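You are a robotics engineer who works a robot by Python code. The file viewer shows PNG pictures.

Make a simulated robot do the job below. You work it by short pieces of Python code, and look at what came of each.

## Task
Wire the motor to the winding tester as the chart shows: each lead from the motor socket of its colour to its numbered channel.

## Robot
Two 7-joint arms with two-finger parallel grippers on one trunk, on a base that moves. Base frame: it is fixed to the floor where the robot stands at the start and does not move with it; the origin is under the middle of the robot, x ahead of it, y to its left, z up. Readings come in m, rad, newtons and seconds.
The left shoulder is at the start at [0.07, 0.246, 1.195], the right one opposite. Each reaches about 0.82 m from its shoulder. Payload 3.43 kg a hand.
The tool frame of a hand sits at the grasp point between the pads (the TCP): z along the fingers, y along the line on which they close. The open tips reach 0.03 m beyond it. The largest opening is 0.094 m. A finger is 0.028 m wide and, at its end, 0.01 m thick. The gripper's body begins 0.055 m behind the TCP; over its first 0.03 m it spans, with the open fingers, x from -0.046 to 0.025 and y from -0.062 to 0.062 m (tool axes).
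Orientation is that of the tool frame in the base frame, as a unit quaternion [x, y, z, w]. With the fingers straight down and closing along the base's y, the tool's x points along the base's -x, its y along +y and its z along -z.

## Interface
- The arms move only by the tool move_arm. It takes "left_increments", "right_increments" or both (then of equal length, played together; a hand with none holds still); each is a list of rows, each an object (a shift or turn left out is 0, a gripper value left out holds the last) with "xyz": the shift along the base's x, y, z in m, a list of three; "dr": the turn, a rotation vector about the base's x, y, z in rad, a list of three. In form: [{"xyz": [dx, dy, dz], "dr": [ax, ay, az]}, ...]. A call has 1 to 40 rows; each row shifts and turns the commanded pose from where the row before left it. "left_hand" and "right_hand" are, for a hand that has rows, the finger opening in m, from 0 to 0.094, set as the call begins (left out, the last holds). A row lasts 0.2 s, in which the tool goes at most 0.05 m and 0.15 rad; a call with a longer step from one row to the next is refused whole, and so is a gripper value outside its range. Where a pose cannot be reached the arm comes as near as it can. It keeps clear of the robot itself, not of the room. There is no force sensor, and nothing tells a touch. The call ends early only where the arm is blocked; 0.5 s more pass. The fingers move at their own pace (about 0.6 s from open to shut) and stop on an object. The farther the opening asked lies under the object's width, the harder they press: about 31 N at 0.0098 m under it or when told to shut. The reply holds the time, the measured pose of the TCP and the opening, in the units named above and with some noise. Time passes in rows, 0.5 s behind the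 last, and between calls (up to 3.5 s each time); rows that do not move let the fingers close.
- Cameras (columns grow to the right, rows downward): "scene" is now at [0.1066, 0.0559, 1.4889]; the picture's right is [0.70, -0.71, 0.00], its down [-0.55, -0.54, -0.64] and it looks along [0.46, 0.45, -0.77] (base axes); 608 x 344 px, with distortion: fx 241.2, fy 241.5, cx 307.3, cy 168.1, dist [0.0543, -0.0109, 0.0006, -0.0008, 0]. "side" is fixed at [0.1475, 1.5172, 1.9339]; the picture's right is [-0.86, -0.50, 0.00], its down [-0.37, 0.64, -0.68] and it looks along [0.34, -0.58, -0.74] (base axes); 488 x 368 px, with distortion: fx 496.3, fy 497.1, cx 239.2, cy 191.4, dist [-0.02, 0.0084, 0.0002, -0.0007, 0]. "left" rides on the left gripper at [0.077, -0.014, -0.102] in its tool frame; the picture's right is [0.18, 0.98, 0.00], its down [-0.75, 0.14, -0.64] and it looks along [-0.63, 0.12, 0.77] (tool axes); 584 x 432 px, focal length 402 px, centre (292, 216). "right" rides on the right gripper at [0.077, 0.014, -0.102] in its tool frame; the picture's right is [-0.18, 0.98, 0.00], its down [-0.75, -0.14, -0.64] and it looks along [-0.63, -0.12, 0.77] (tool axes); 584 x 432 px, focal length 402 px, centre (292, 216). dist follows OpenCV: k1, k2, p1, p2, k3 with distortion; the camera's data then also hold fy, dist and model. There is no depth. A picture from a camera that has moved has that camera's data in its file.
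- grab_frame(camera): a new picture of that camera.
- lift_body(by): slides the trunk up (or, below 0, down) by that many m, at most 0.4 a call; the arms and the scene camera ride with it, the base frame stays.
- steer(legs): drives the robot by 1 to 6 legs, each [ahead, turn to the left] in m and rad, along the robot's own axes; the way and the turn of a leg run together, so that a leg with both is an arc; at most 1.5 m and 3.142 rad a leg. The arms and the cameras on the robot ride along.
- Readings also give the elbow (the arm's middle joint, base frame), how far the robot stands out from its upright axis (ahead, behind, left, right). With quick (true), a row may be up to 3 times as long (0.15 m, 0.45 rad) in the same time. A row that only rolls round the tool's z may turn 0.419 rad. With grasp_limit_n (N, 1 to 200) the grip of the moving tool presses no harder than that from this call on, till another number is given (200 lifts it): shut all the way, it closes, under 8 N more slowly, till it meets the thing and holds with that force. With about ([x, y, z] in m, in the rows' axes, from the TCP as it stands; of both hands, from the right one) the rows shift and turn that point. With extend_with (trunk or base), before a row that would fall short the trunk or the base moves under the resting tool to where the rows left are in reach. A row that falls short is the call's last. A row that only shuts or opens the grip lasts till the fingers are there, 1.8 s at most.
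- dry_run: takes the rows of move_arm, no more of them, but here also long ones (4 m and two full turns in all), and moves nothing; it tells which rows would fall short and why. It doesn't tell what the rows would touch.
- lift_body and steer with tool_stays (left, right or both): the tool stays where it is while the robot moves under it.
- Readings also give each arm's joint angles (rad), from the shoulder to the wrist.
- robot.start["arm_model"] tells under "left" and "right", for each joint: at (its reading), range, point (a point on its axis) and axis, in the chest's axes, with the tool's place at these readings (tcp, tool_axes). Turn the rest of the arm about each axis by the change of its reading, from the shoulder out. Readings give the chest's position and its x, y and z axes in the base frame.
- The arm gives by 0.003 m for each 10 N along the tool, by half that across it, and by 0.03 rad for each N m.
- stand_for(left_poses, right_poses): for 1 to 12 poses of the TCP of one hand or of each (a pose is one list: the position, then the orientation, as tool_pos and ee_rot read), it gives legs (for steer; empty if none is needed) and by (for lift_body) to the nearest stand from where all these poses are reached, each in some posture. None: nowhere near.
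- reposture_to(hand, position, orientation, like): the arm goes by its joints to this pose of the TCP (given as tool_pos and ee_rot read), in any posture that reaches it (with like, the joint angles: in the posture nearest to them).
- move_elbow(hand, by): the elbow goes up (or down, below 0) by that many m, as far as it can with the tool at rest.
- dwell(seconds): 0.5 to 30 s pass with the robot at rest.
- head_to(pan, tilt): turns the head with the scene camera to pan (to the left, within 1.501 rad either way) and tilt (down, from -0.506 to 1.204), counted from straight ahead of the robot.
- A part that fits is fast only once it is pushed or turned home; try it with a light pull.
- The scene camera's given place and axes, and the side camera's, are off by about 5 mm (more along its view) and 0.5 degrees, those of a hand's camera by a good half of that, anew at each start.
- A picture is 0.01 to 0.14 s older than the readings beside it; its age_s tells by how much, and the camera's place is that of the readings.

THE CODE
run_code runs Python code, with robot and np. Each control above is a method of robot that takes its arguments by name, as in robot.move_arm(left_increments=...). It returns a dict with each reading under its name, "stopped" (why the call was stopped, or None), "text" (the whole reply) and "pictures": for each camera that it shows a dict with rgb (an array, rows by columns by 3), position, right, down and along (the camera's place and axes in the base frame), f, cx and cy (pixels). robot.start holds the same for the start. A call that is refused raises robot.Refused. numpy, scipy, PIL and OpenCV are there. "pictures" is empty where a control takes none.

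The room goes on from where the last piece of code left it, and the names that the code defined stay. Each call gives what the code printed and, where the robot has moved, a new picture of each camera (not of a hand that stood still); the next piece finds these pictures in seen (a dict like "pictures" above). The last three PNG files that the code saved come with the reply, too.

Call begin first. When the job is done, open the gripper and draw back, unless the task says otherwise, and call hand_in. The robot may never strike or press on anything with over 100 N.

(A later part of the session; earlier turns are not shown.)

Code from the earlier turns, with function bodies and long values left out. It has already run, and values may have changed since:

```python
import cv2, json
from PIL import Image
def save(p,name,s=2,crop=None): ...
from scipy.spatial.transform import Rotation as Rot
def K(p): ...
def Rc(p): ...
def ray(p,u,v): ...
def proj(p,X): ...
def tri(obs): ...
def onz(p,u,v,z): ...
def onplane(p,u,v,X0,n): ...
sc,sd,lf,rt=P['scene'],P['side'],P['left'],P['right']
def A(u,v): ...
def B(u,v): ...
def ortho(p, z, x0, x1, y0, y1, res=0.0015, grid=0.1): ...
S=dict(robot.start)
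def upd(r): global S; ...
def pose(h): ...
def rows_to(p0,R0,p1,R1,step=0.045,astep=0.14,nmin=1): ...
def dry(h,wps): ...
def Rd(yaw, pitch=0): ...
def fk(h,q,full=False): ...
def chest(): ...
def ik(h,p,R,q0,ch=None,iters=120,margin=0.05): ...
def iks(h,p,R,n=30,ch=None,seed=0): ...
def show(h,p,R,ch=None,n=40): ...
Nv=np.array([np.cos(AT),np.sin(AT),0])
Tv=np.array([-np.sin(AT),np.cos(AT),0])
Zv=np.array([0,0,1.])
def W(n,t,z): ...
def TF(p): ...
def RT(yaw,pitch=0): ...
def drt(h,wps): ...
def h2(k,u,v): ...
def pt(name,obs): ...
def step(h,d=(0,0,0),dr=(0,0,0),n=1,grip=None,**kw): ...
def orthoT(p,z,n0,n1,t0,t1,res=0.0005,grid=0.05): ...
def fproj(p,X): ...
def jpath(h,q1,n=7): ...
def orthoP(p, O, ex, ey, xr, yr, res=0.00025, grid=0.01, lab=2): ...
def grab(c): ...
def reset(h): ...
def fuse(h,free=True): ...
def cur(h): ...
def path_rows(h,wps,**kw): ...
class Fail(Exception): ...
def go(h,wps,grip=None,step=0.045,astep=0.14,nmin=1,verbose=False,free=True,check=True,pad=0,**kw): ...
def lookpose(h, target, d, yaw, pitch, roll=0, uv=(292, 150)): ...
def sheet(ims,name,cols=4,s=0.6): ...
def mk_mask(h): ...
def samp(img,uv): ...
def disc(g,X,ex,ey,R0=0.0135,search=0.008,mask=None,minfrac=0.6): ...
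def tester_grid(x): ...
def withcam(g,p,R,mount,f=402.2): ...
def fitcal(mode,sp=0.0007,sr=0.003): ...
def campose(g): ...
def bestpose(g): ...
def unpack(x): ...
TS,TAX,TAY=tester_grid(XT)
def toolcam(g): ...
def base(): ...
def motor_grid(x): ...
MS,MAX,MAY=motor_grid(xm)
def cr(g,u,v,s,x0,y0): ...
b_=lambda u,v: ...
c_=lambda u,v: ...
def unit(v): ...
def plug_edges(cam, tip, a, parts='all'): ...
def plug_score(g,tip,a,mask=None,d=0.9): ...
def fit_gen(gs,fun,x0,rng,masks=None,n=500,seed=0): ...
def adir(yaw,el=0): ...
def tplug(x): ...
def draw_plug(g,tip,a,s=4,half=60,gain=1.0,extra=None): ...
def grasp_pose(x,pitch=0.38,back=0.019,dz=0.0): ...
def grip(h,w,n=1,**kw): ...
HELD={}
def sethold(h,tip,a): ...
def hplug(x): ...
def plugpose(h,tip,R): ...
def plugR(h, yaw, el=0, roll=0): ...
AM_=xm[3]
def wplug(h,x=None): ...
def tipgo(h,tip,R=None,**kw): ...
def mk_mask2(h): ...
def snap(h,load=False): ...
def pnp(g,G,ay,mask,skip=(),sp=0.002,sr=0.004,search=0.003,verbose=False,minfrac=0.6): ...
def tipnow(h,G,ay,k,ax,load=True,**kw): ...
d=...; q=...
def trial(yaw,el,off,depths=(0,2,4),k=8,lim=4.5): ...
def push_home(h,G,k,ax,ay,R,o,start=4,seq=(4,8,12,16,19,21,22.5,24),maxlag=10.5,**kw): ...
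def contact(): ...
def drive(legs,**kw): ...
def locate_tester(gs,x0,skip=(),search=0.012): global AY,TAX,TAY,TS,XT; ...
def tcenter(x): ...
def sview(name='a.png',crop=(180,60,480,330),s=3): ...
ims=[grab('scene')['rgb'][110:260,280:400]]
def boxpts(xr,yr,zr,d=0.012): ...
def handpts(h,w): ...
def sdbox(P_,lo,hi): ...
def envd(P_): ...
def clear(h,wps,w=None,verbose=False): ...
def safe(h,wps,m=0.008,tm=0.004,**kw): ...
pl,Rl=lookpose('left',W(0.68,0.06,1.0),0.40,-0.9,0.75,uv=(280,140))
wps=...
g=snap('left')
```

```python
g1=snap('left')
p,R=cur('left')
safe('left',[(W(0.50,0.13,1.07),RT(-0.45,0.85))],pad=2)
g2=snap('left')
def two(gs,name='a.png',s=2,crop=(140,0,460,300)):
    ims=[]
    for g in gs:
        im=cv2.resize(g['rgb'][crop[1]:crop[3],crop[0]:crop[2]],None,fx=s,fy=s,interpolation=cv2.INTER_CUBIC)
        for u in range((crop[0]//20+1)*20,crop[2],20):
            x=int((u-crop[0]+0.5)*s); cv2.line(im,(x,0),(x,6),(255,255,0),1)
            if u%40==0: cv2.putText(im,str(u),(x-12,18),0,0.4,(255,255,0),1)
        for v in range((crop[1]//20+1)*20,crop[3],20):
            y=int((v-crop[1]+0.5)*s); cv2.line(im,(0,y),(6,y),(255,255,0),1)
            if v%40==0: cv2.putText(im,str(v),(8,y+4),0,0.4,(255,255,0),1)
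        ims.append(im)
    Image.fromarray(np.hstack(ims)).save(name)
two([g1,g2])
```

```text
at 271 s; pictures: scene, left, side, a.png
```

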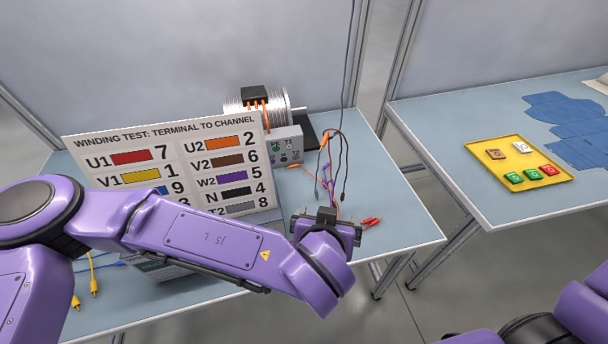

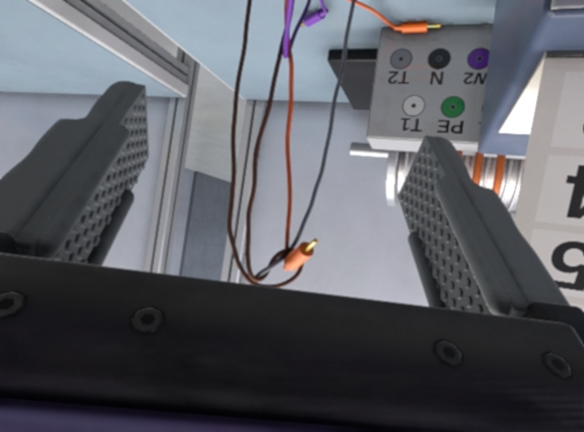

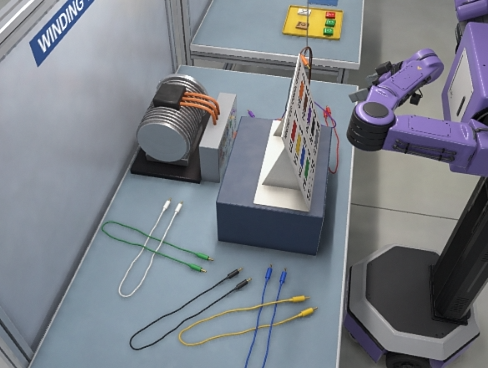

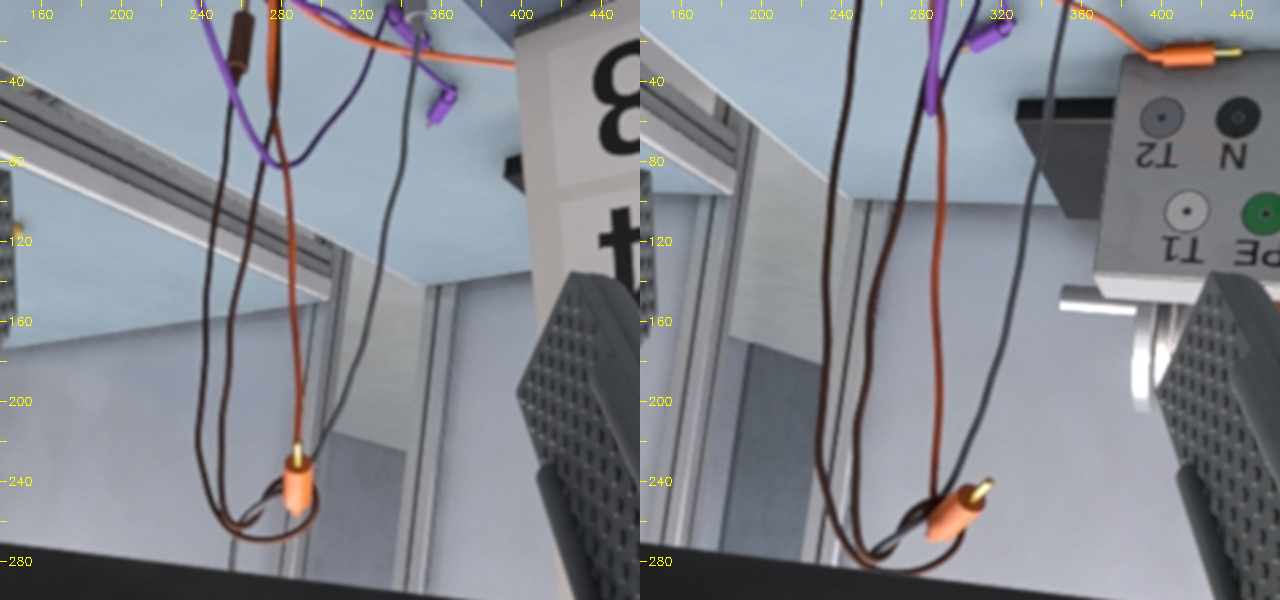

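```python
def tripoly(gA,uv,gB,poly):
    poly=np.array(poly,float); best=None
    for i in range(len(poly)-1):
        for s_ in np.linspace(0,1,20):
            X,e=tri([(gA,*uv),(gB,*(poly[i]*(1-s_)+poly[i+1]*s_))])
            if best is None or e[0]<best[1]: best=(X,e[0])
    return TF(best[0]),best[1]
for nm,uvs,poly in [('brownA',[(231,200),(233,130)],[(250,80),(243,140),(239,220),(244,250)]),('brownB',[(250,200),(261,130)],[(272,80),(256,150),(251,220),(251,250)]),('orange',[(288,200),(288,130)],[(283,80),(286,150),(289,220)]),('grey',[(312,200),(332,130)],[(341,80),(330,130),(316,190),(298,226)])]:
    print(nm,[tripoly(g2,uv,g1,poly) for uv in uvs])
print(TF(tri([(g1,288,220),(g2,315,240)])[0]),TF(tri([(g1,259,263),(g2,258,277)])[0]))
```

```text
brownA [(array([0.6731, 0.0228, 1.0635]), 0.0002), (array([0.6709, 0.0169, 1.0073]), 0.0001)]
brownB [(array([0.6768, 0.0375, 1.0617]), 0.0005), (array([0.6701, 0.0417, 1.0058]), 0.0005)]
orange [(array([0.7028, 0.0599, 1.0566]), 0.0007), (array([0.6934, 0.0549, 0.9992]), 0.0002)]
grey [(array([0.7213, 0.0755, 1.0518]), 0.0003), (array([0.724 , 0.0841, 0.9882]), 0.0008)]
[0.6699 0.0969 1.0848] [0.6865 0.0494 1.1226]
at 271 s; pictures: none, as the robot has not moved
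```

```python
R=RT(-0.5,1.25); c=W(0.674,0.030,1.045); p=c-R.apply([0,0,0.012])
safe('left',[(p-R.apply([0,0,0.06]),R)],grip=0.04,pad=2)
ga=snap('left')
safe('left',[(p,R)],step=0.015,pad=1)
gb=snap('left')
print(grip('left',0.0,3,grasp_limit_n=15))
gc=snap('left'); two([ga,gb,gc],s=1.5,crop=(140,0,460,300))
```

```text
0.0036
at 278 s; pictures: scene, left, side, a.png
```

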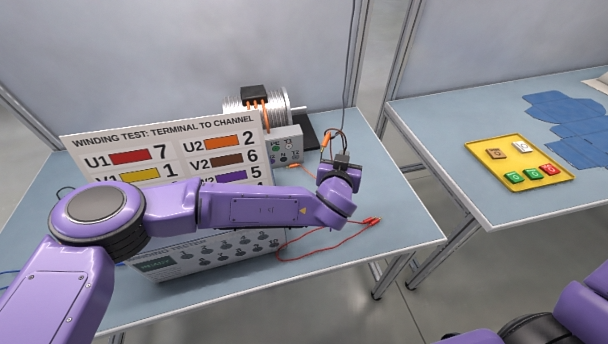

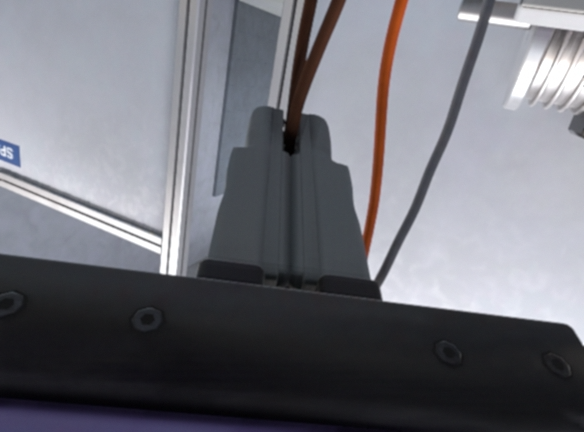

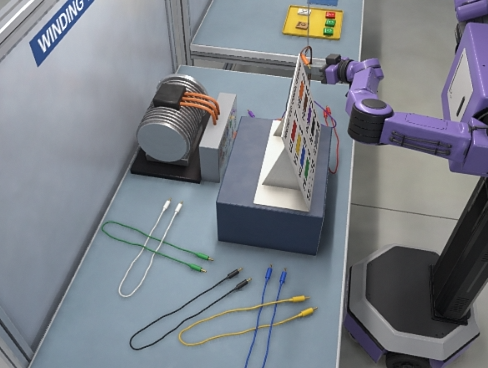

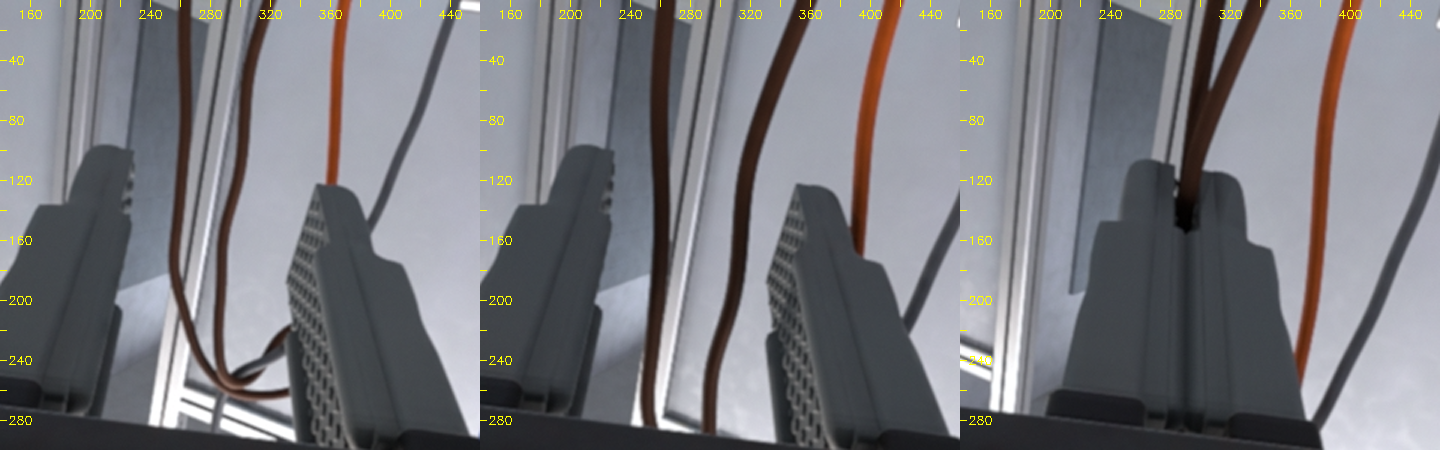

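```python
upd(robot.head_to(pan=-0.3,tilt=0.6))
ims=[]
for z in (1.53,1.58,1.63):
    e,er=go('right',[(W(0.69,0.05,z),RT(0,1.35))],step=0.0125,pad=2); print(z,np.round(TF(e)*1000,1))
    ims.append(grab('scene')['rgb'][90:280,260:390])
    if np.linalg.norm(e)>0.004: break
sheet(ims,'a.png',3,3.5)
```

```text
1.53 [ 0.1 -0.  -0.6]
1.58 [-0.4  0.1  0.6]
1.63 [ 0.1 -0.9  0.2]
at 287 s; pictures: scene, right, side, a.png
```

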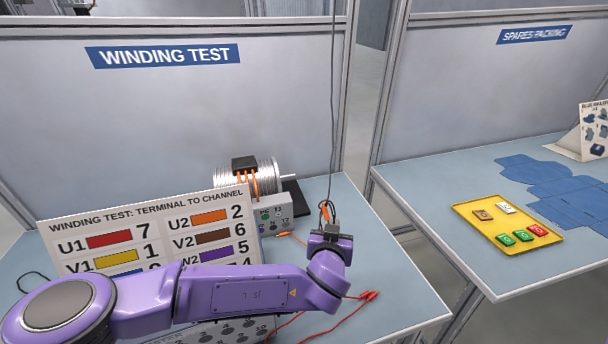

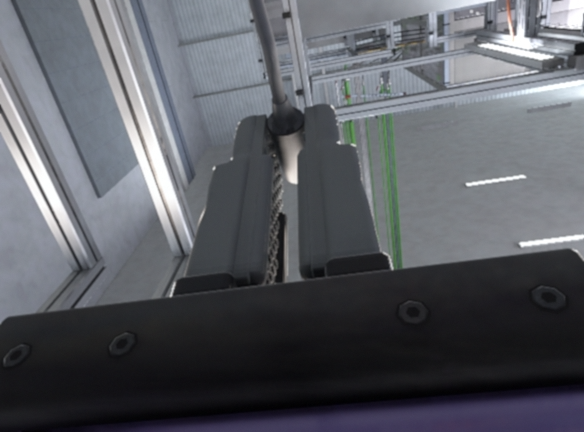

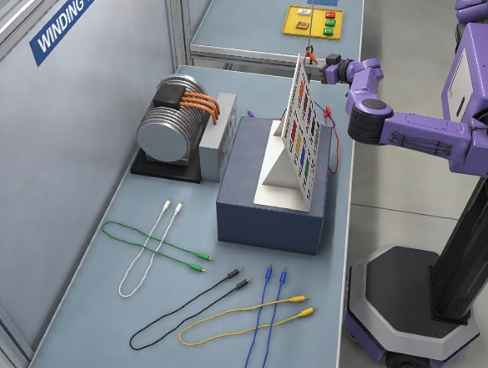

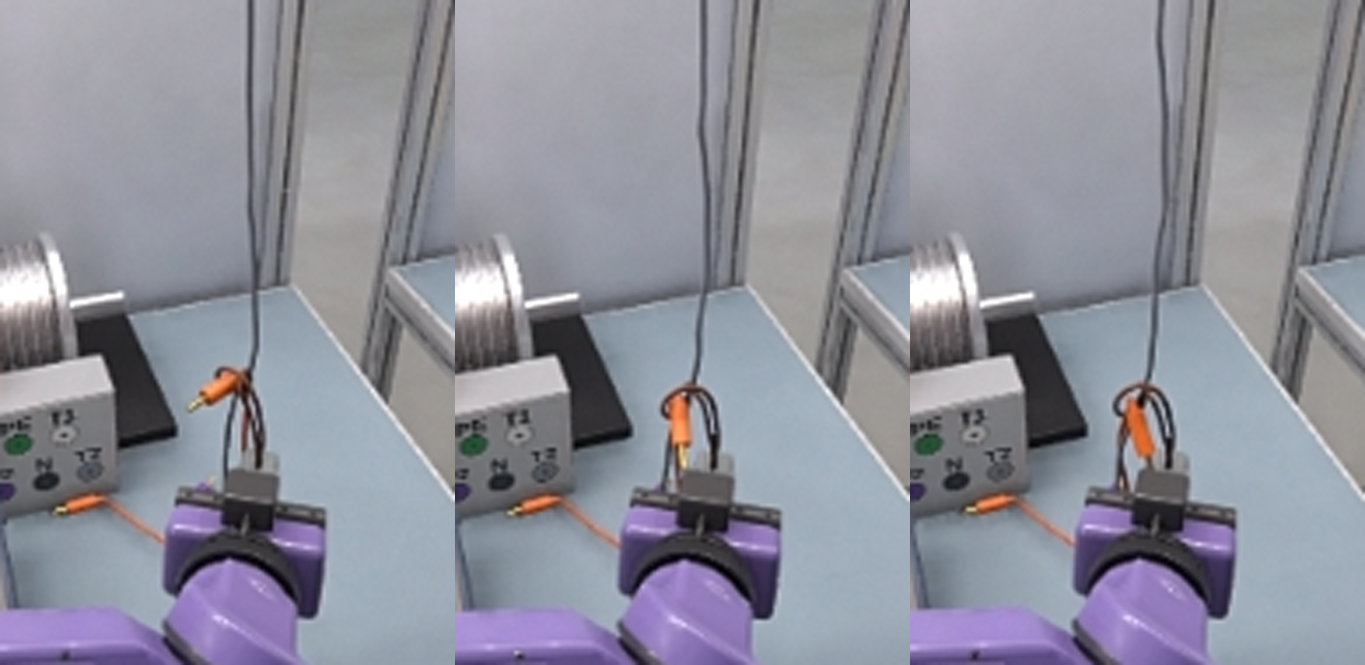

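```python
ims=[]
for h,d in (('right',0.04),('right',0.04),('left',-0.03),('left',-0.03),('left',-0.03),('right',0.03)):
    e,er=safe(h,[(cur(h)[0]+d*Zv,None)],step=0.01,pad=2); print(h,TF(cur(h)[0]),np.round(TF(e)*1000,1),np.round(TF(er),3))
    ims.append(grab('scene')['rgb'][120:290,280:380])
    if np.linalg.norm(e)>0.004: break
sheet(ims,'a.png',6,2.4)
```

```text
right [0.69   0.05   1.6699] [ 0.   0.4 -1.5] [0.002 0.001 0.001]
right [0.6901 0.05   1.7099] [ 0.6  0.3 -0.2] [0. 0. 0.]
left [0.664  0.0348 1.0187] [-0.3 -1.8  0.1] [0.    0.003 0.002]
left [0.6638 0.035  0.9887] [-1.5  1.4  0.2] [-0.001 -0.     0.002]
left [0.6637 0.0349 0.9587] [-0.6 -0.5  0.1] [-0.     0.001  0.001]
Traceback (most recent call last):
  File "code63", line 4, in <module>
    e,er=safe(h,[(cur(h)[0]+d*Zv,None)],step=0.01,pad=2); print(h,TF(cur(h)[0]),np.round(TF(e)*1000,1),np.round(TF(er),3))
         ~~~~^^^^^^^^^^^^^^^^^^^^^^^^^^^^^^^^^^^^^^^^^^^
  File "code58", line 40, in safe
    return go(h,wps,**kw)
  File "code26", line 25, in go
    if 'fall short' in t: raise Fail(t)
                          ^^^^^^^^^^^^^
Fail: right hand would fall short: row 1 (row 1: the arm is stretched; short by 0.028 m and 0.0 rad; the last pose is in reach with the trunk moved by 0.05 m; with extend_with the robot looks for a place from which the rows are in reach)
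at 297 s; pictures: scene, right, left, side
```

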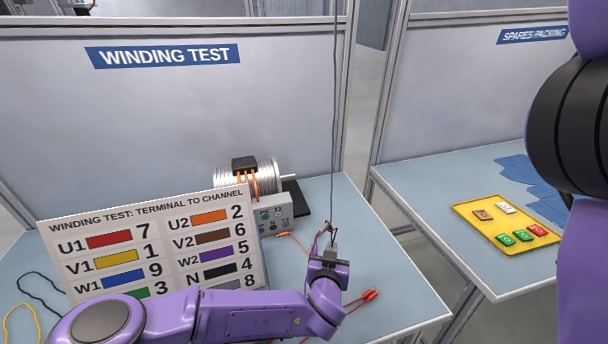

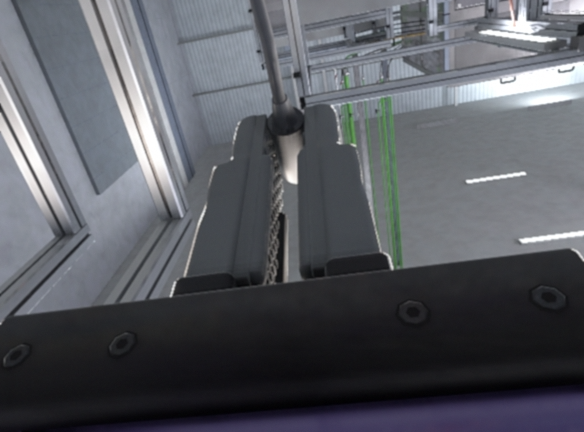

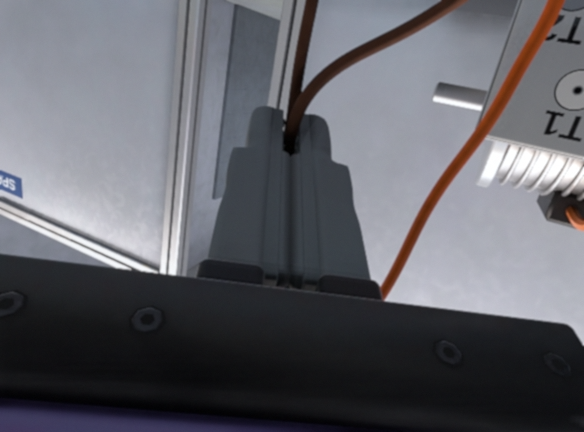

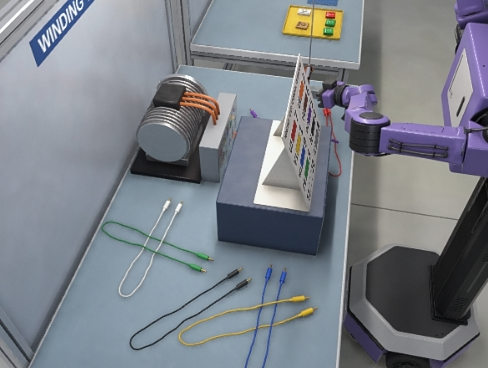

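```python
ims=[i[60:150,15:85] for i in ims]+[grab('scene')['rgb'][180:270,295:365]]
sheet(ims,'a.png',6,3.4)
g=grab('side'); save(g,'b.png',8,(280,30,350,120))
```

```text
at 298 s; pictures: a.png, b.png
```

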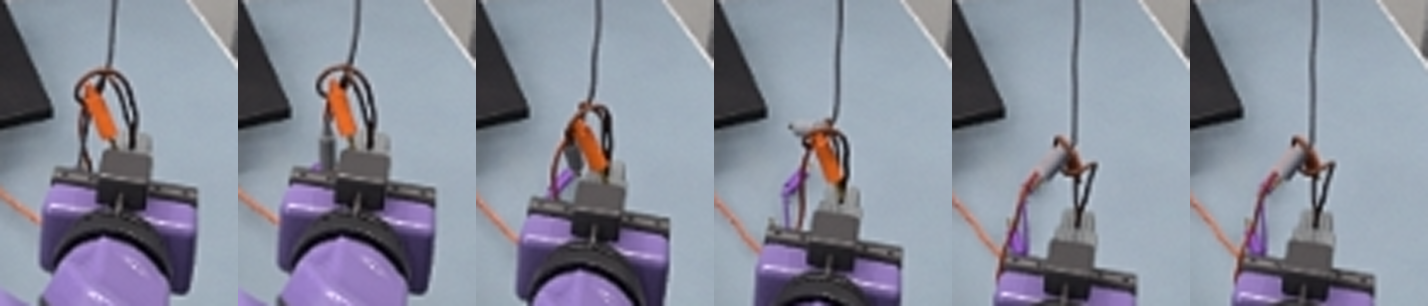

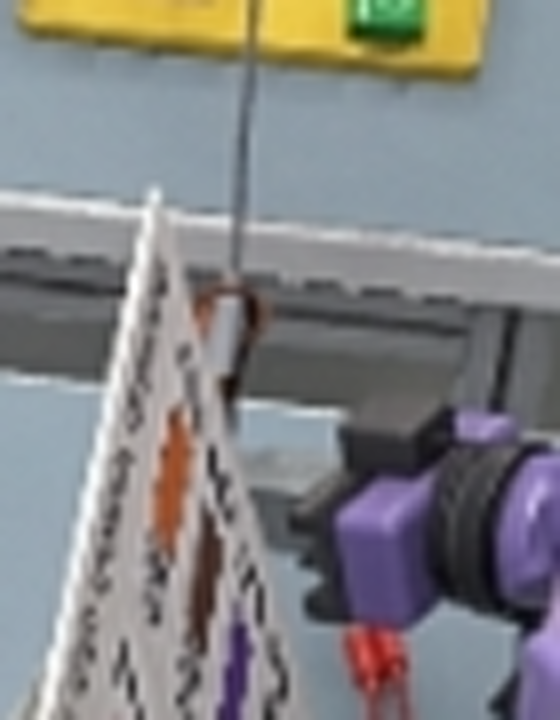

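```python
ims=[]
for i in range(5):
    e,er=go('right',[(cur('right')[0]+0.008*Zv-0.012*Nv,Rot.from_rotvec(-Tv*0.04)*cur('right')[1])],nmin=2,pad=2,free=False); print(TF(cur('right')[0]),np.round(TF(e)*1000,1),np.round(TF(pose('left')[0]-cur('left')[0])*1000,1))
    ims.append(grab('scene')['rgb'][180:270,295:365])
    if e[2]<-0.003: break
sheet(ims,'a.png',5,4)
```

```text
[0.6781 0.05   1.7179] [-0.4  0.6 -0.9] [-0.2 -0.4 -0. ]
[0.6661 0.05   1.7259] [ 1.3 -0.5 -2. ] [-0.4  0.8  0.3]
[0.6541 0.05   1.7339] [-0.6 -1.  -1.2] [-0.   0.7  0.8]
[0.6421 0.05   1.7419] [-0.9 -0.8 -0.3] [-0.4  0.8 -0.4]
[0.6301 0.05   1.7499] [-0.6  0.2 -0.5] [-0.2  0.9 -0.5]
at 304 s; pictures: scene, right, side, a.png
```

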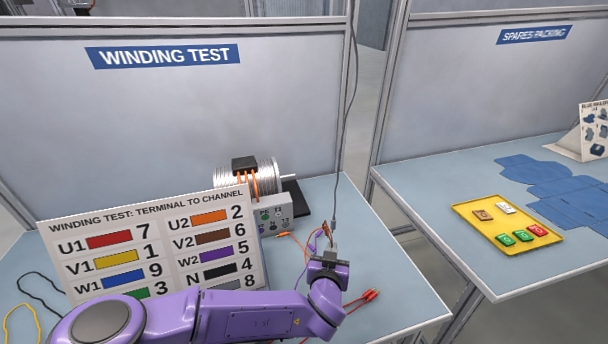

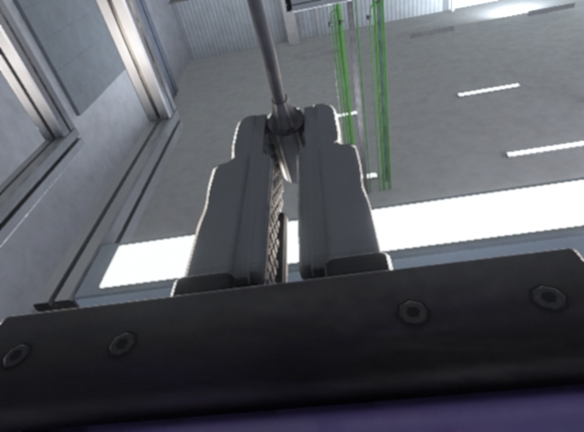

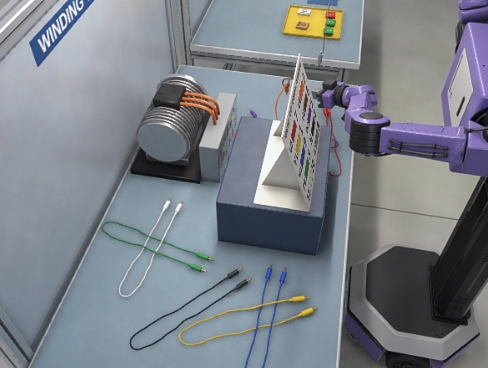

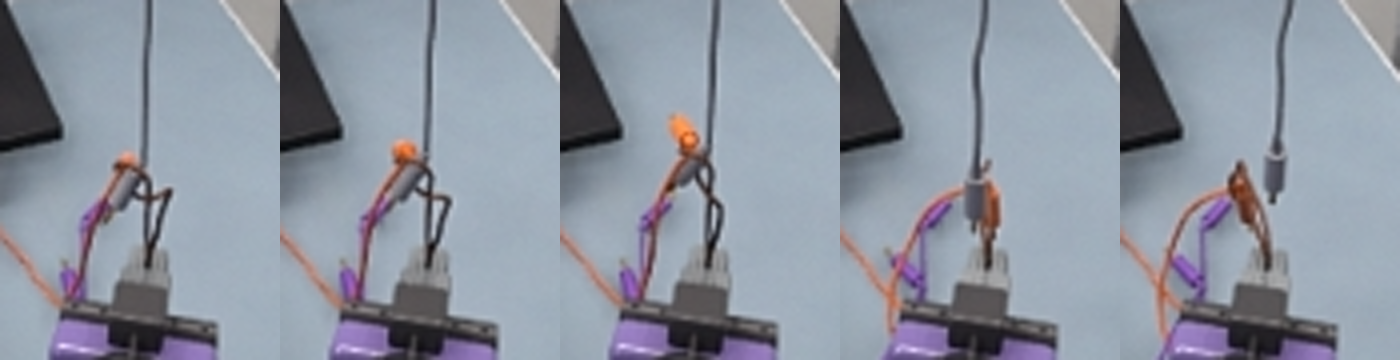

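```python
go('right',[(W(0.66,-0.10,1.66),RT(-0.1,1.35))],step=0.015)
drive([[0.10,0]],tool_stays='left')
print(TF(cur('left')[0]),TF(cur('right')[0]))
safe('right',[(W(0.90,-0.17,1.53),RT(-0.2,1.35))],step=0.012,pad=5,verbose=True)
upd(robot.head_to(pan=-0.35,tilt=0.7))
```

```text
base (array([0.2514, 0.2452]), np.float64(-0.004332391817491454), np.float64(1.199))
[0.6651 0.0358 0.9586] [ 0.7609 -0.0999  1.6589]
right at [ 0.9008 -0.1722  1.5312] err [ 0.8 -2.2  1.2] [ 0.003 -0.005  0.002] grip 0.0114
at 321 s; pictures: scene, right, side
```

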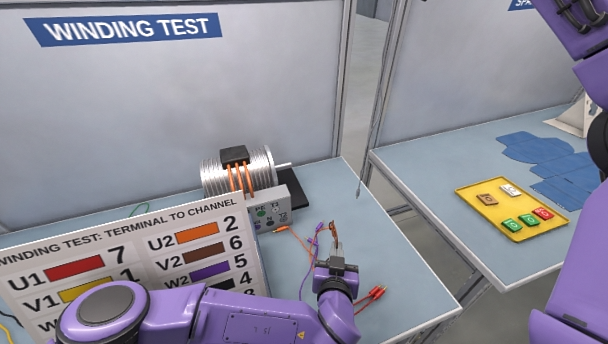

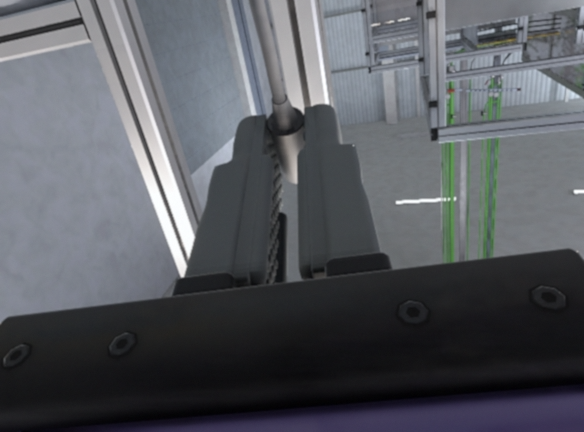

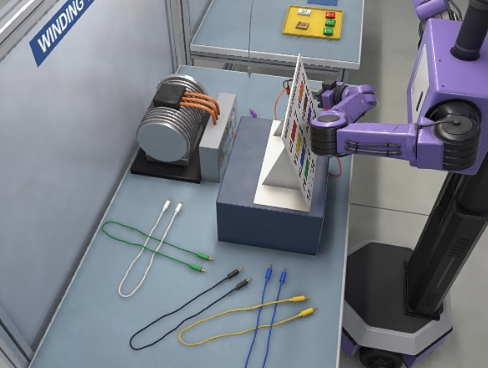

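```python
upd(robot.dwell(seconds=3))
safe('left',[(cur('left')[0]-0.06*Nv,None)],step=0.015)
safe('right',[(W(0.90,-0.17,1.49),RT(-0.2,1.35)),(W(0.76,-0.18,1.32),RT(-0.2,1.1)),(W(0.73,-0.15,1.22),RT(-0.1,0.9)),(W(0.80,-0.08,1.08),RT(0,0.6))],step=0.015)
R=plugR('right',AM_); p,_=plugpose('right',MS['grey']-MAX*0.012,R)
safe('right',[(W(0.84,0.02,0.96),R),(p+0.03*Zv-0.005*Nv,R),(p,R)],step=0.015,pad=1,verbose=True,m=0.005)
d,q,n=tipnow('right',MS,MAY,'grey',MAX,load=False,verbose=True); print(d*1000)
Image.fromarray(draw_plug(toolcam(q),*hplug(HELD['right']),gain=1.6)).save('a.png')
```

```text
Traceback (most recent call last):
  File "code67", line 3, in <module>
    safe('left',[(cur('left')[0]-0.06*Nv,None)],step=0.015)
    ~~~~^^^^^^^^^^^^^^^^^^^^^^^^^^^^^^^^^^^^^^^^^^^^^^^^^^^
  File "code58", line 39, in safe
    if bad: raise Fail('too close %s'%wv)
            ^^^^^^^^^^^^^^^^^^^^^^^^^^^^^
Fail: too close {'arm-tester': 0.04, 'arm-chart': -0.017}
at 325 s; pictures: scene, side
```

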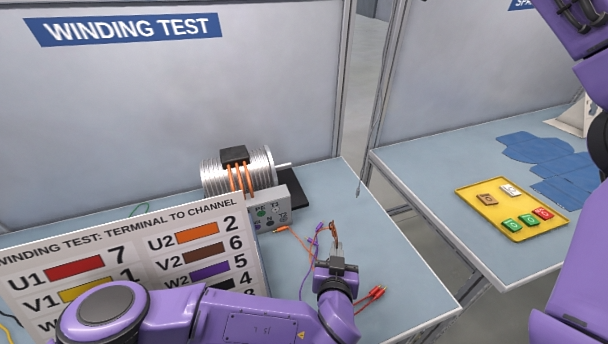

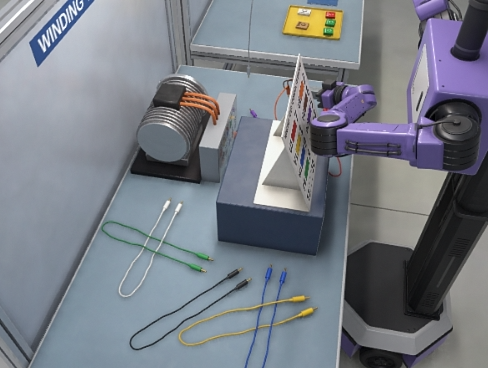

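```python
print(TF(S['left_elbow']),S['left_joint angles'])
gs=grab('side')
print({k:round(float(v[0]),3) for k,v in envd(np.array([S['left_elbow']])).items()})
sheet([sd['rgb'][40:260,230:380],gs['rgb'][40:260,230:380]],'a.png',2,4)
```

```text
[0.5945 0.4268 1.1221] [1.325, -0.113, 1.206, 1.733, -2.681, -1.632, 2.292]
{'tester': 0.152, 'chart': 0.048, 'mbox': 0.361, 'motor': 0.366, 'table': 0.322, 'wall': 0.616}
at 325 s; pictures: a.png
```

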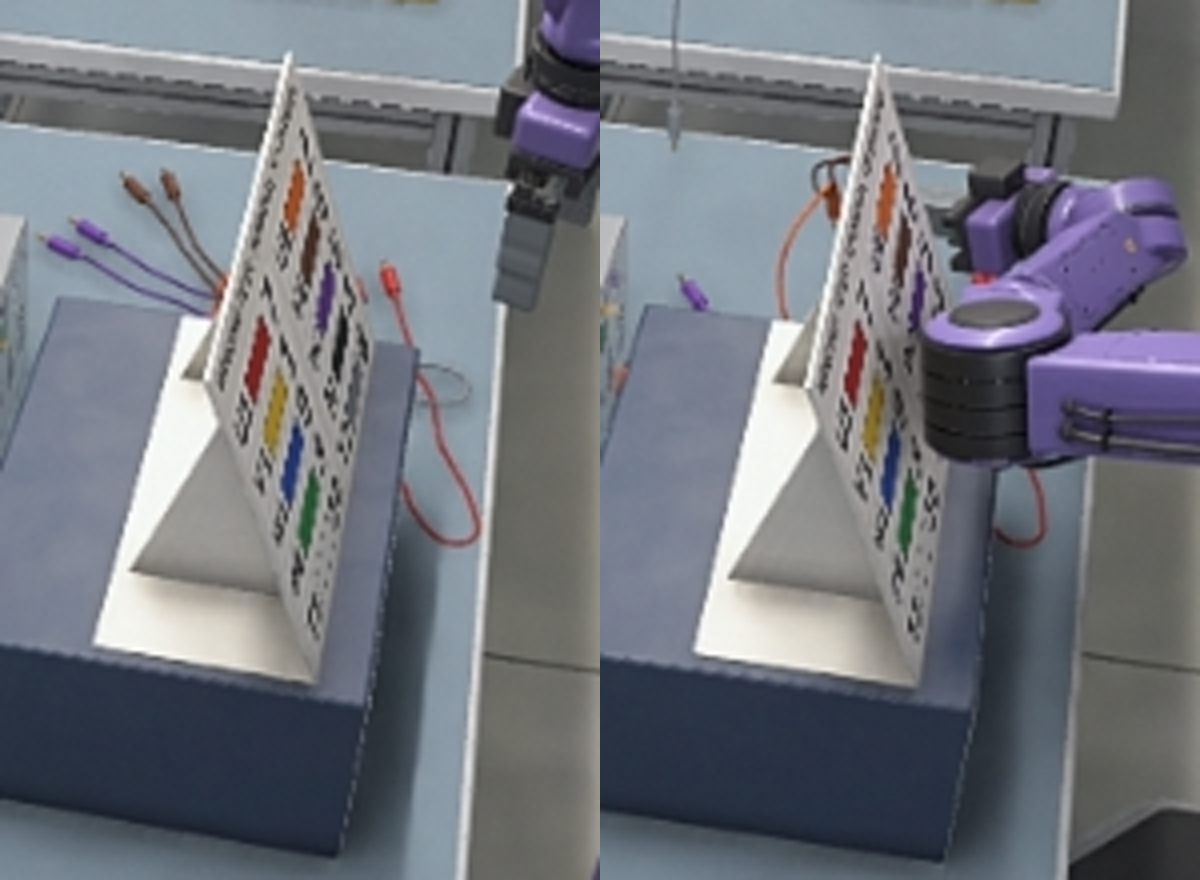

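```python
drive([[-0.05,0]],tool_stays='both')
upd(robot.move_elbow(hand='left',by=0.1))
print(TF(S['left_elbow']),TF(cur('left')[0]),TF(cur('right')[0]))
safe('left',[(cur('left')[0]-0.06*Nv,None)],step=0.015)
print(TF(S['left_elbow']))
safe('right',[(W(0.89,-0.17,1.49),RT(-0.2,1.35)),(W(0.76,-0.18,1.32),RT(-0.2,1.1)),(W(0.72,-0.15,1.22),RT(-0.1,0.9)),(W(0.80,-0.08,1.08),RT(0,0.6))],step=0.015)
R=plugR('right',AM_); p,_=plugpose('right',MS['grey']-MAX*0.012,R)
safe('right',[(W(0.84,0.02,0.96),R),(p+0.03*Zv-0.005*Nv,R),(p,R)],step=0.015,pad=1,verbose=True,m=0.005)
d,q,n=tipnow('right',MS,MAY,'grey',MAX,load=False,verbose=True); print(d*1000,TF(S['left_elbow']))
Image.fromarray(draw_plug(toolcam(q),*hplug(HELD['right']),gain=1.6)).save('a.png')
```

```text
base (array([0.2012, 0.2469]), np.float64(-0.004332391817491454), np.float64(1.1986))
[0.5353 0.3737 1.2381] [0.6646 0.0366 0.9587] [ 0.9013 -0.1708  1.5304]
[0.5443 0.3958 1.1905]
right at [0.8462 0.1128 0.8726] err [ 0.3 -0.4  0.5] [ 0.002 -0.002 -0.004] grip 0.0114
pnp ['black', 'purple'] [ 0.43 -0.57 -0.6 ] [ 0.0011  0.0001 -0.0012] rms 0.01
[-11.331   -0.6074  -0.0765] [0.5494 0.3958 1.1856]
at 344 s; pictures: scene, right, left, side, a.png
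```

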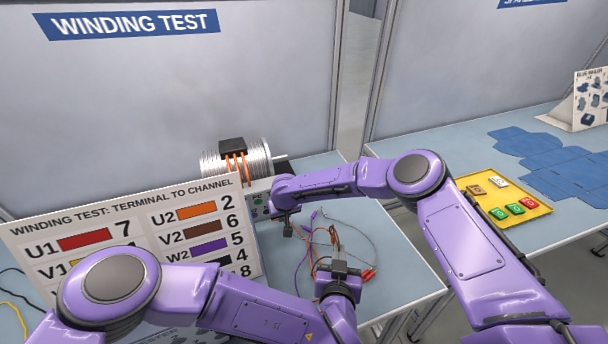

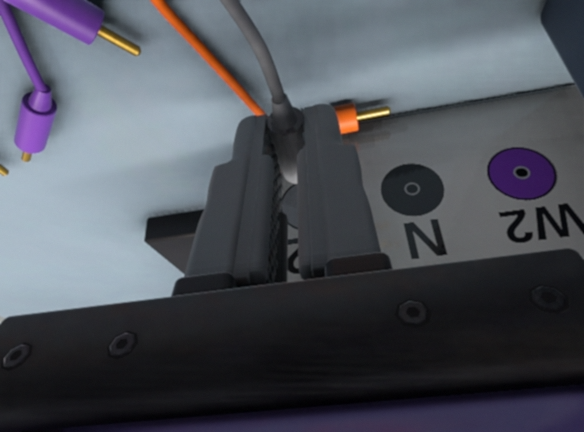

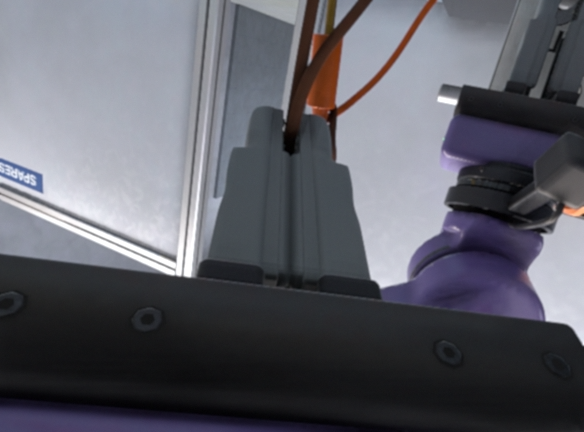

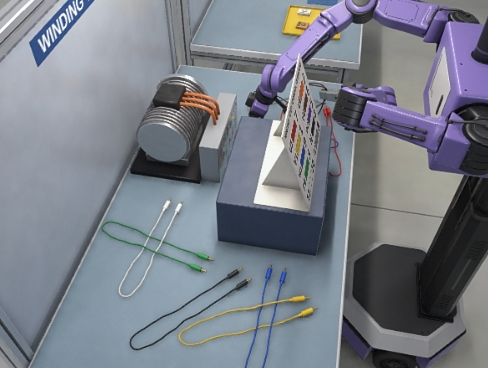

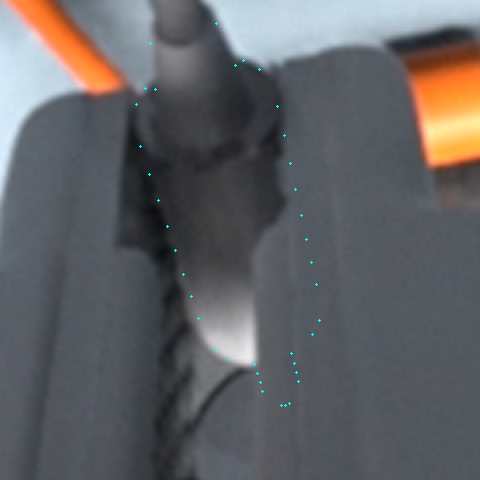

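```python
def insert(h,G,k,ax,ay,R,tries=((0,0),(0,1.3),(0,-1.3),(0,2.6),(0,-2.6),(1.3,0),(-1.3,0)),**kw):
    o=np.zeros(3)
    tipgo(h,G[k]-ax*0.004,R,free=False,pad=1,check=False)
    d,q,n=tipnow(h,G,ay,k,ax,load=False,**kw); print(' aligned?',np.round(d*1000,2),n)
    if n>=1: o=-ay*d[1]-Zv*(d[2]-0.0002)-ax*(d[0]+0.004)*(n>=2)
    for ty_,tz_ in tries:
        oo=o+ay*ty_/1000+Zv*tz_/1000
        tipgo(h,G[k]+oo-ax*0.003,R,free=False,check=False)
        e,er=tipgo(h,G[k]+oo+ax*0.0045,R,free=False,check=False,nmin=2)
        d,q,n=tipnow(h,G,ay,k,ax,**kw); print(' try',ty_,tz_,np.round(d*1000,2),n)
        if d[0]>0.0016: break
        tipgo(h,G[k]+oo-ax*0.003,R,free=False,check=False)
    else: return False
    ok,dep=push_home(h,G,k,ax,ay,R,oo,start=8,seq=(8,13,17,20,22,23.5,25,26.5),maxlag=12,**kw)
    if ok:
        tipgo(h,G[k]+oo+ax*(dep-2.5)/1000,R,free=False,check=False)
        d,q,n=tipnow(h,G,ay,k,ax,**kw); print(' light pull: depth',np.round(d*1000,2)); ok=dep-d[0]*1000<0.4
        tipgo(h,G[k]+oo+ax*(dep+0.5)/1000,R,free=False,check=False)
    print(' seated' if ok else ' NOT seated',k,dep)
    return ok
def release(h,w=0.024,back=0.05):
    grip(h,w,2); p,R=cur(h); go(h,[(p-R.apply([0,0,back]),None)],step=0.02,free=False)
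if insert('right',MS,'grey',MAX,MAY,R):
    release('right')
    safe('right',[(W(0.80,0.05,0.99),RT(0.1,0.3))],grip=0.094,pad=1)
```

```text
aligned? [-3.62 -0.15 -0.16] 2
 try 0 0 [ 3.2  -0.19  0.47] 2
  cmd 8 real [ 6.87 -0.13  0.31] 2 rot [ 0.002  0.003 -0.002] 0.0114
  cmd 13 real [ 9.76 -0.15  0.4 ] 2 rot [ 0.001  0.008 -0.003] 0.0114
  cmd 17 real [11.45 -0.15  0.39] 2 rot [ 0.001  0.013 -0.003] 0.0114
  cmd 20 real [15.49 -0.19  0.42] 2 rot [-0.     0.012 -0.003] 0.0114
  cmd 22 real [15.52 -0.18  0.39] 2 rot [-0.     0.013 -0.002] 0.0114
 light pull: depth [15.69 -0.16  0.37]
 seated grey 15.519688137359216
at 355 s; pictures: scene, right, side
```

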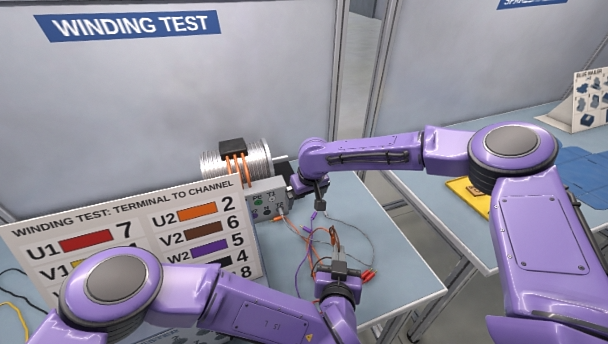

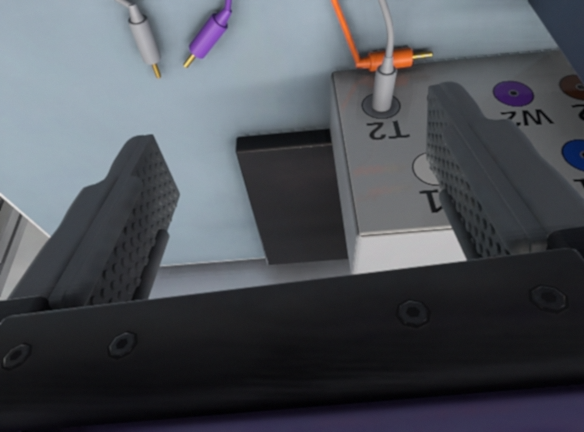

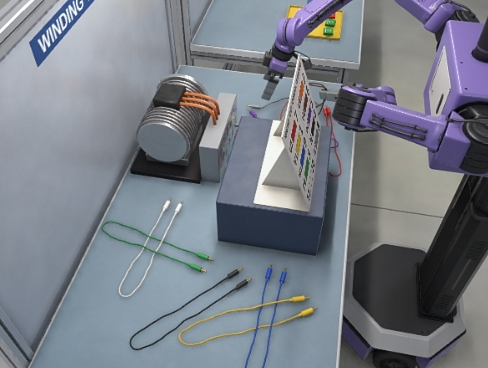

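```python
safe('right',[(W(0.78,-0.08,1.05),RT(0.9,0.2)),(W(0.72,-0.13,1.06),RT(1.55,0.15))],pad=2)
g1=snap('right')
safe('right',[(W(0.70,-0.12,1.06),RT(1.7,0.6))],pad=2)
g2=snap('right')
sheet([g1['rgb'][:310][::-1,::-1],g2['rgb'][:310][::-1,::-1]],'a.png',1,2)
```

```text
at 359 s; pictures: scene, right, side, a.png
```

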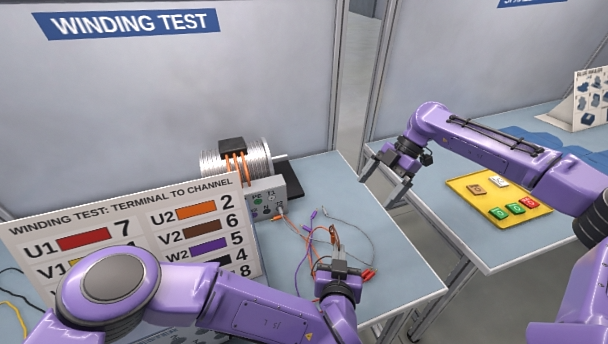

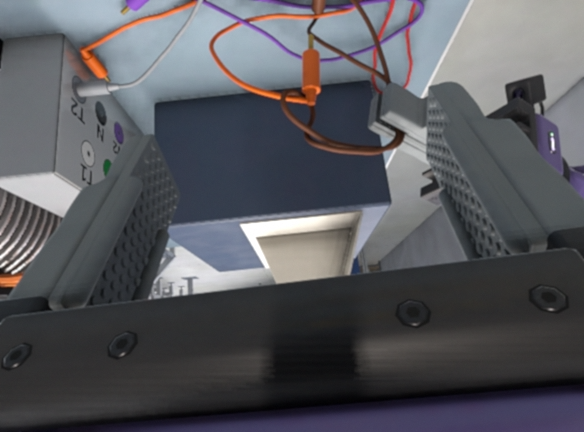

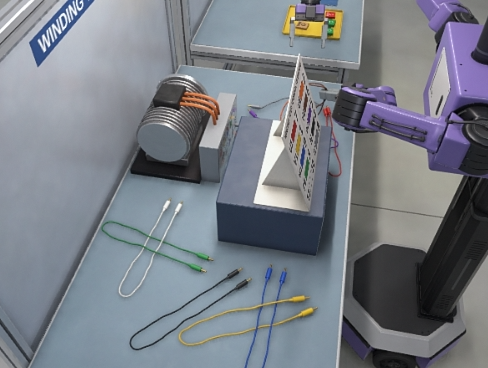

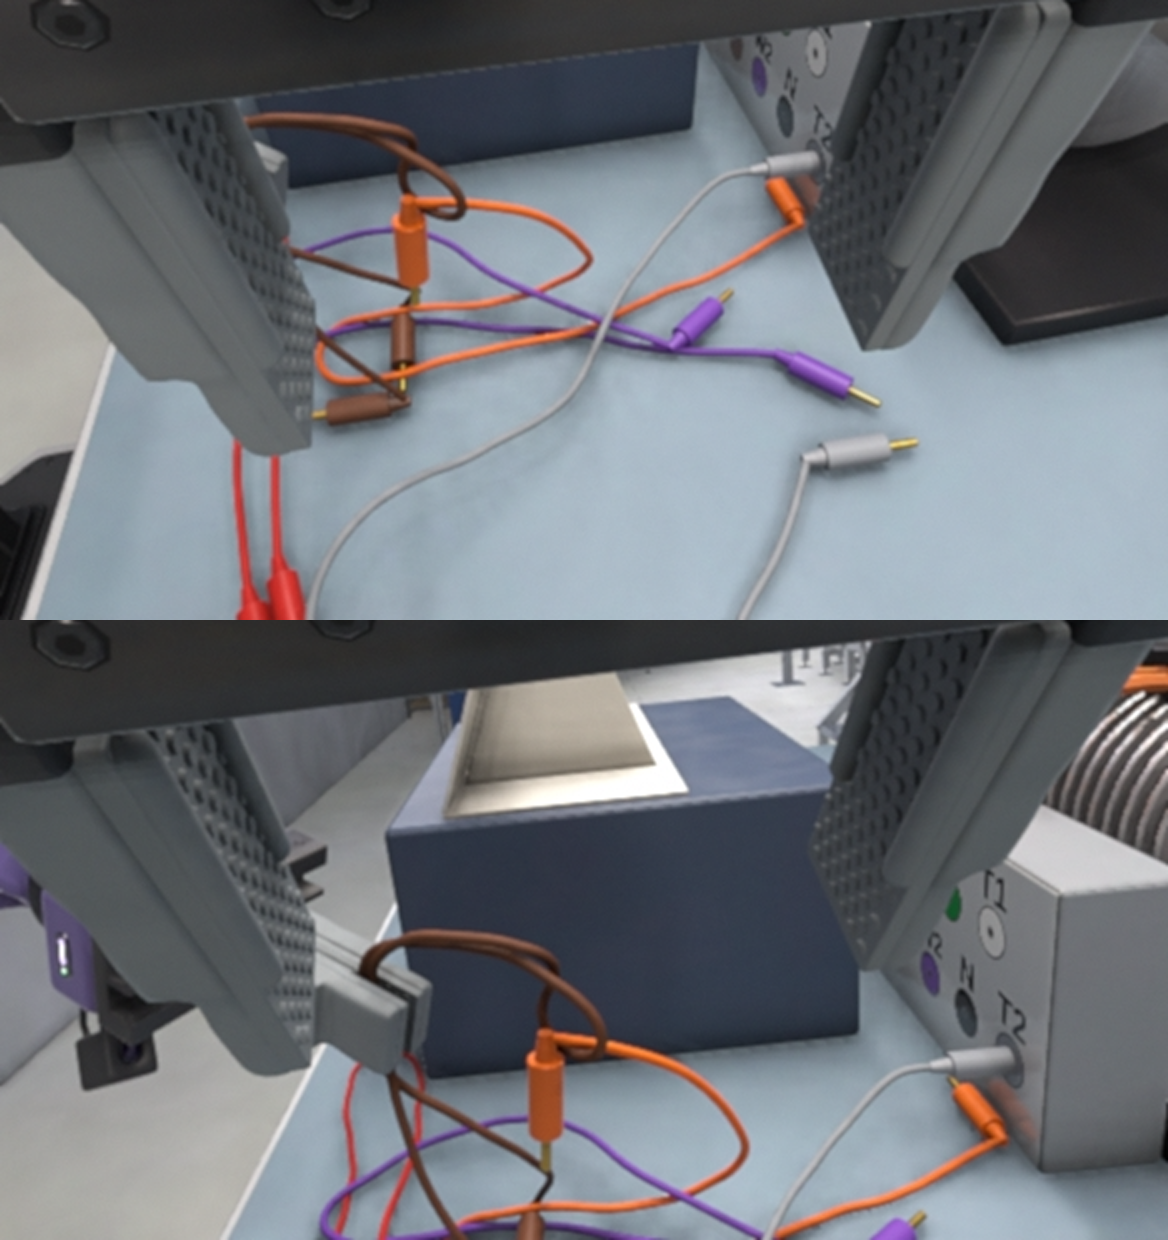

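```python
f1=lambda x,y:(583-(x-0.5)/2,309-(y-0.5)/2); f2=lambda x,y:f1(x,y-620)
print('relief',TF(tri([(g1,*f1(411,200)),(g2,*f2(546,1035))])[0]),'tip',TF(tri([(g1,*f1(416,305)),(g2,*f2(546,1172))])[0]))
poly=[f1(*q) for q in[(411,200),(460,203),(500,205),(535,212),(560,228),(590,260),(560,280)]]
for q in[(600,1045),(640,1053),(700,1085),(746,1145)]: print(tripoly(g2,f2(*q),g1,poly))
print('loop end',tripoly(g2,f2(603,1040),g1,[f1(440,165),f1(462,195),f1(463,212),f1(445,218)]))
print('loop top',tripoly(g2,f2(520,950),g1,[f1(330,118),f1(390,125),f1(420,140),f1(440,165)]))
print('purple arch',tripoly(g2,f2(500,1118),g1,[f1(320,245),f1(370,232),f1(400,230),f1(440,240)]))
```

```text
relief [0.6792 0.013  0.9474] tip [0.6725 0.011  0.8919]
(array([0.6972, 0.017 , 0.9387]), 0.0001)
(array([0.7115, 0.021 , 0.9312]), 0.0)
(array([0.7334, 0.0275, 0.9104]), 0.0001)
(array([0.7515, 0.0384, 0.8722]), 0.0003)
loop end (array([0.6983, 0.0251, 0.9355]), 0.0002)
loop top (array([0.6725, 0.0251, 0.9751]), 0.0002)
purple arch (array([0.6405, 0.1166, 0.8386]), 0.0002)
at 359 s; pictures: none, as the robot has not moved
```

```python
R=RT(0.25,0.0); p=W(0.729,0.026,0.928)
safe('right',[(W(0.74,-0.05,1.06),RT(0.6,0.1)),(p+0.07*Zv,R)],grip=0.03)
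safe('right',[(p,R)],step=0.02,pad=1)
ga=snap('right'); print(grip('right',0.0,3,grasp_limit_n=15))
safe('right',[(p+W(0.0,0,0.05),R),(p+W(0.02,0,0.10),R),(p+W(0.07,-0.02,0.11),R)],step=0.012,pad=2)
sview(crop=(250,150,420,320),s=4)
```

```text
0.006
at 369 s; pictures: scene, right, side, a.png
```

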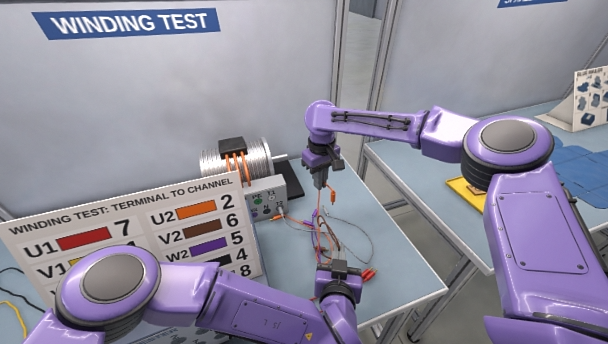

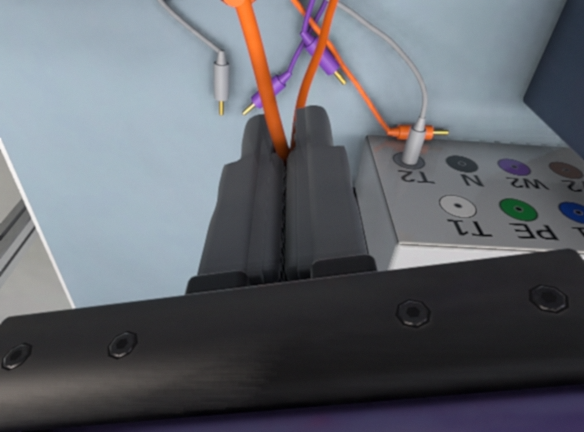

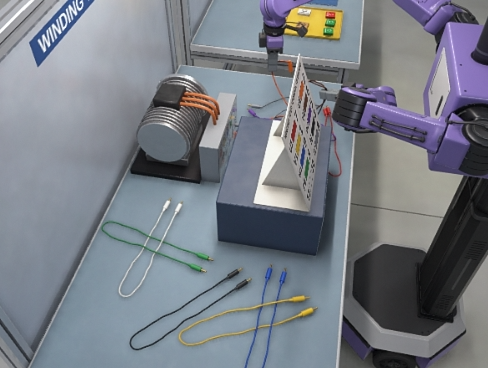

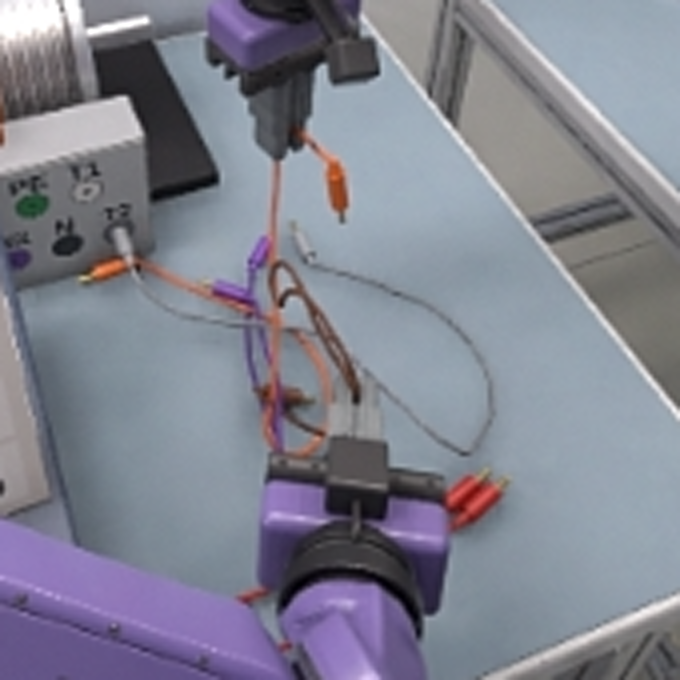

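```python
p,R=cur('left')
safe('left',[(p+W(-0.01,0.01,0.10),R)],step=0.015,pad=1); i1=grab('scene')['rgb'][140:340,250:420]
safe('left',[(p+W(-0.02,0.02,0.20),R)],step=0.015,pad=3); i2=grab('scene')['rgb'][140:340,250:420]
sheet([i1,i2],'a.png',2,4); print(TF(S['left_elbow']))
```

```text
[0.5438 0.4501 1.2797]
at 377 s; pictures: scene, left, side, a.png
```

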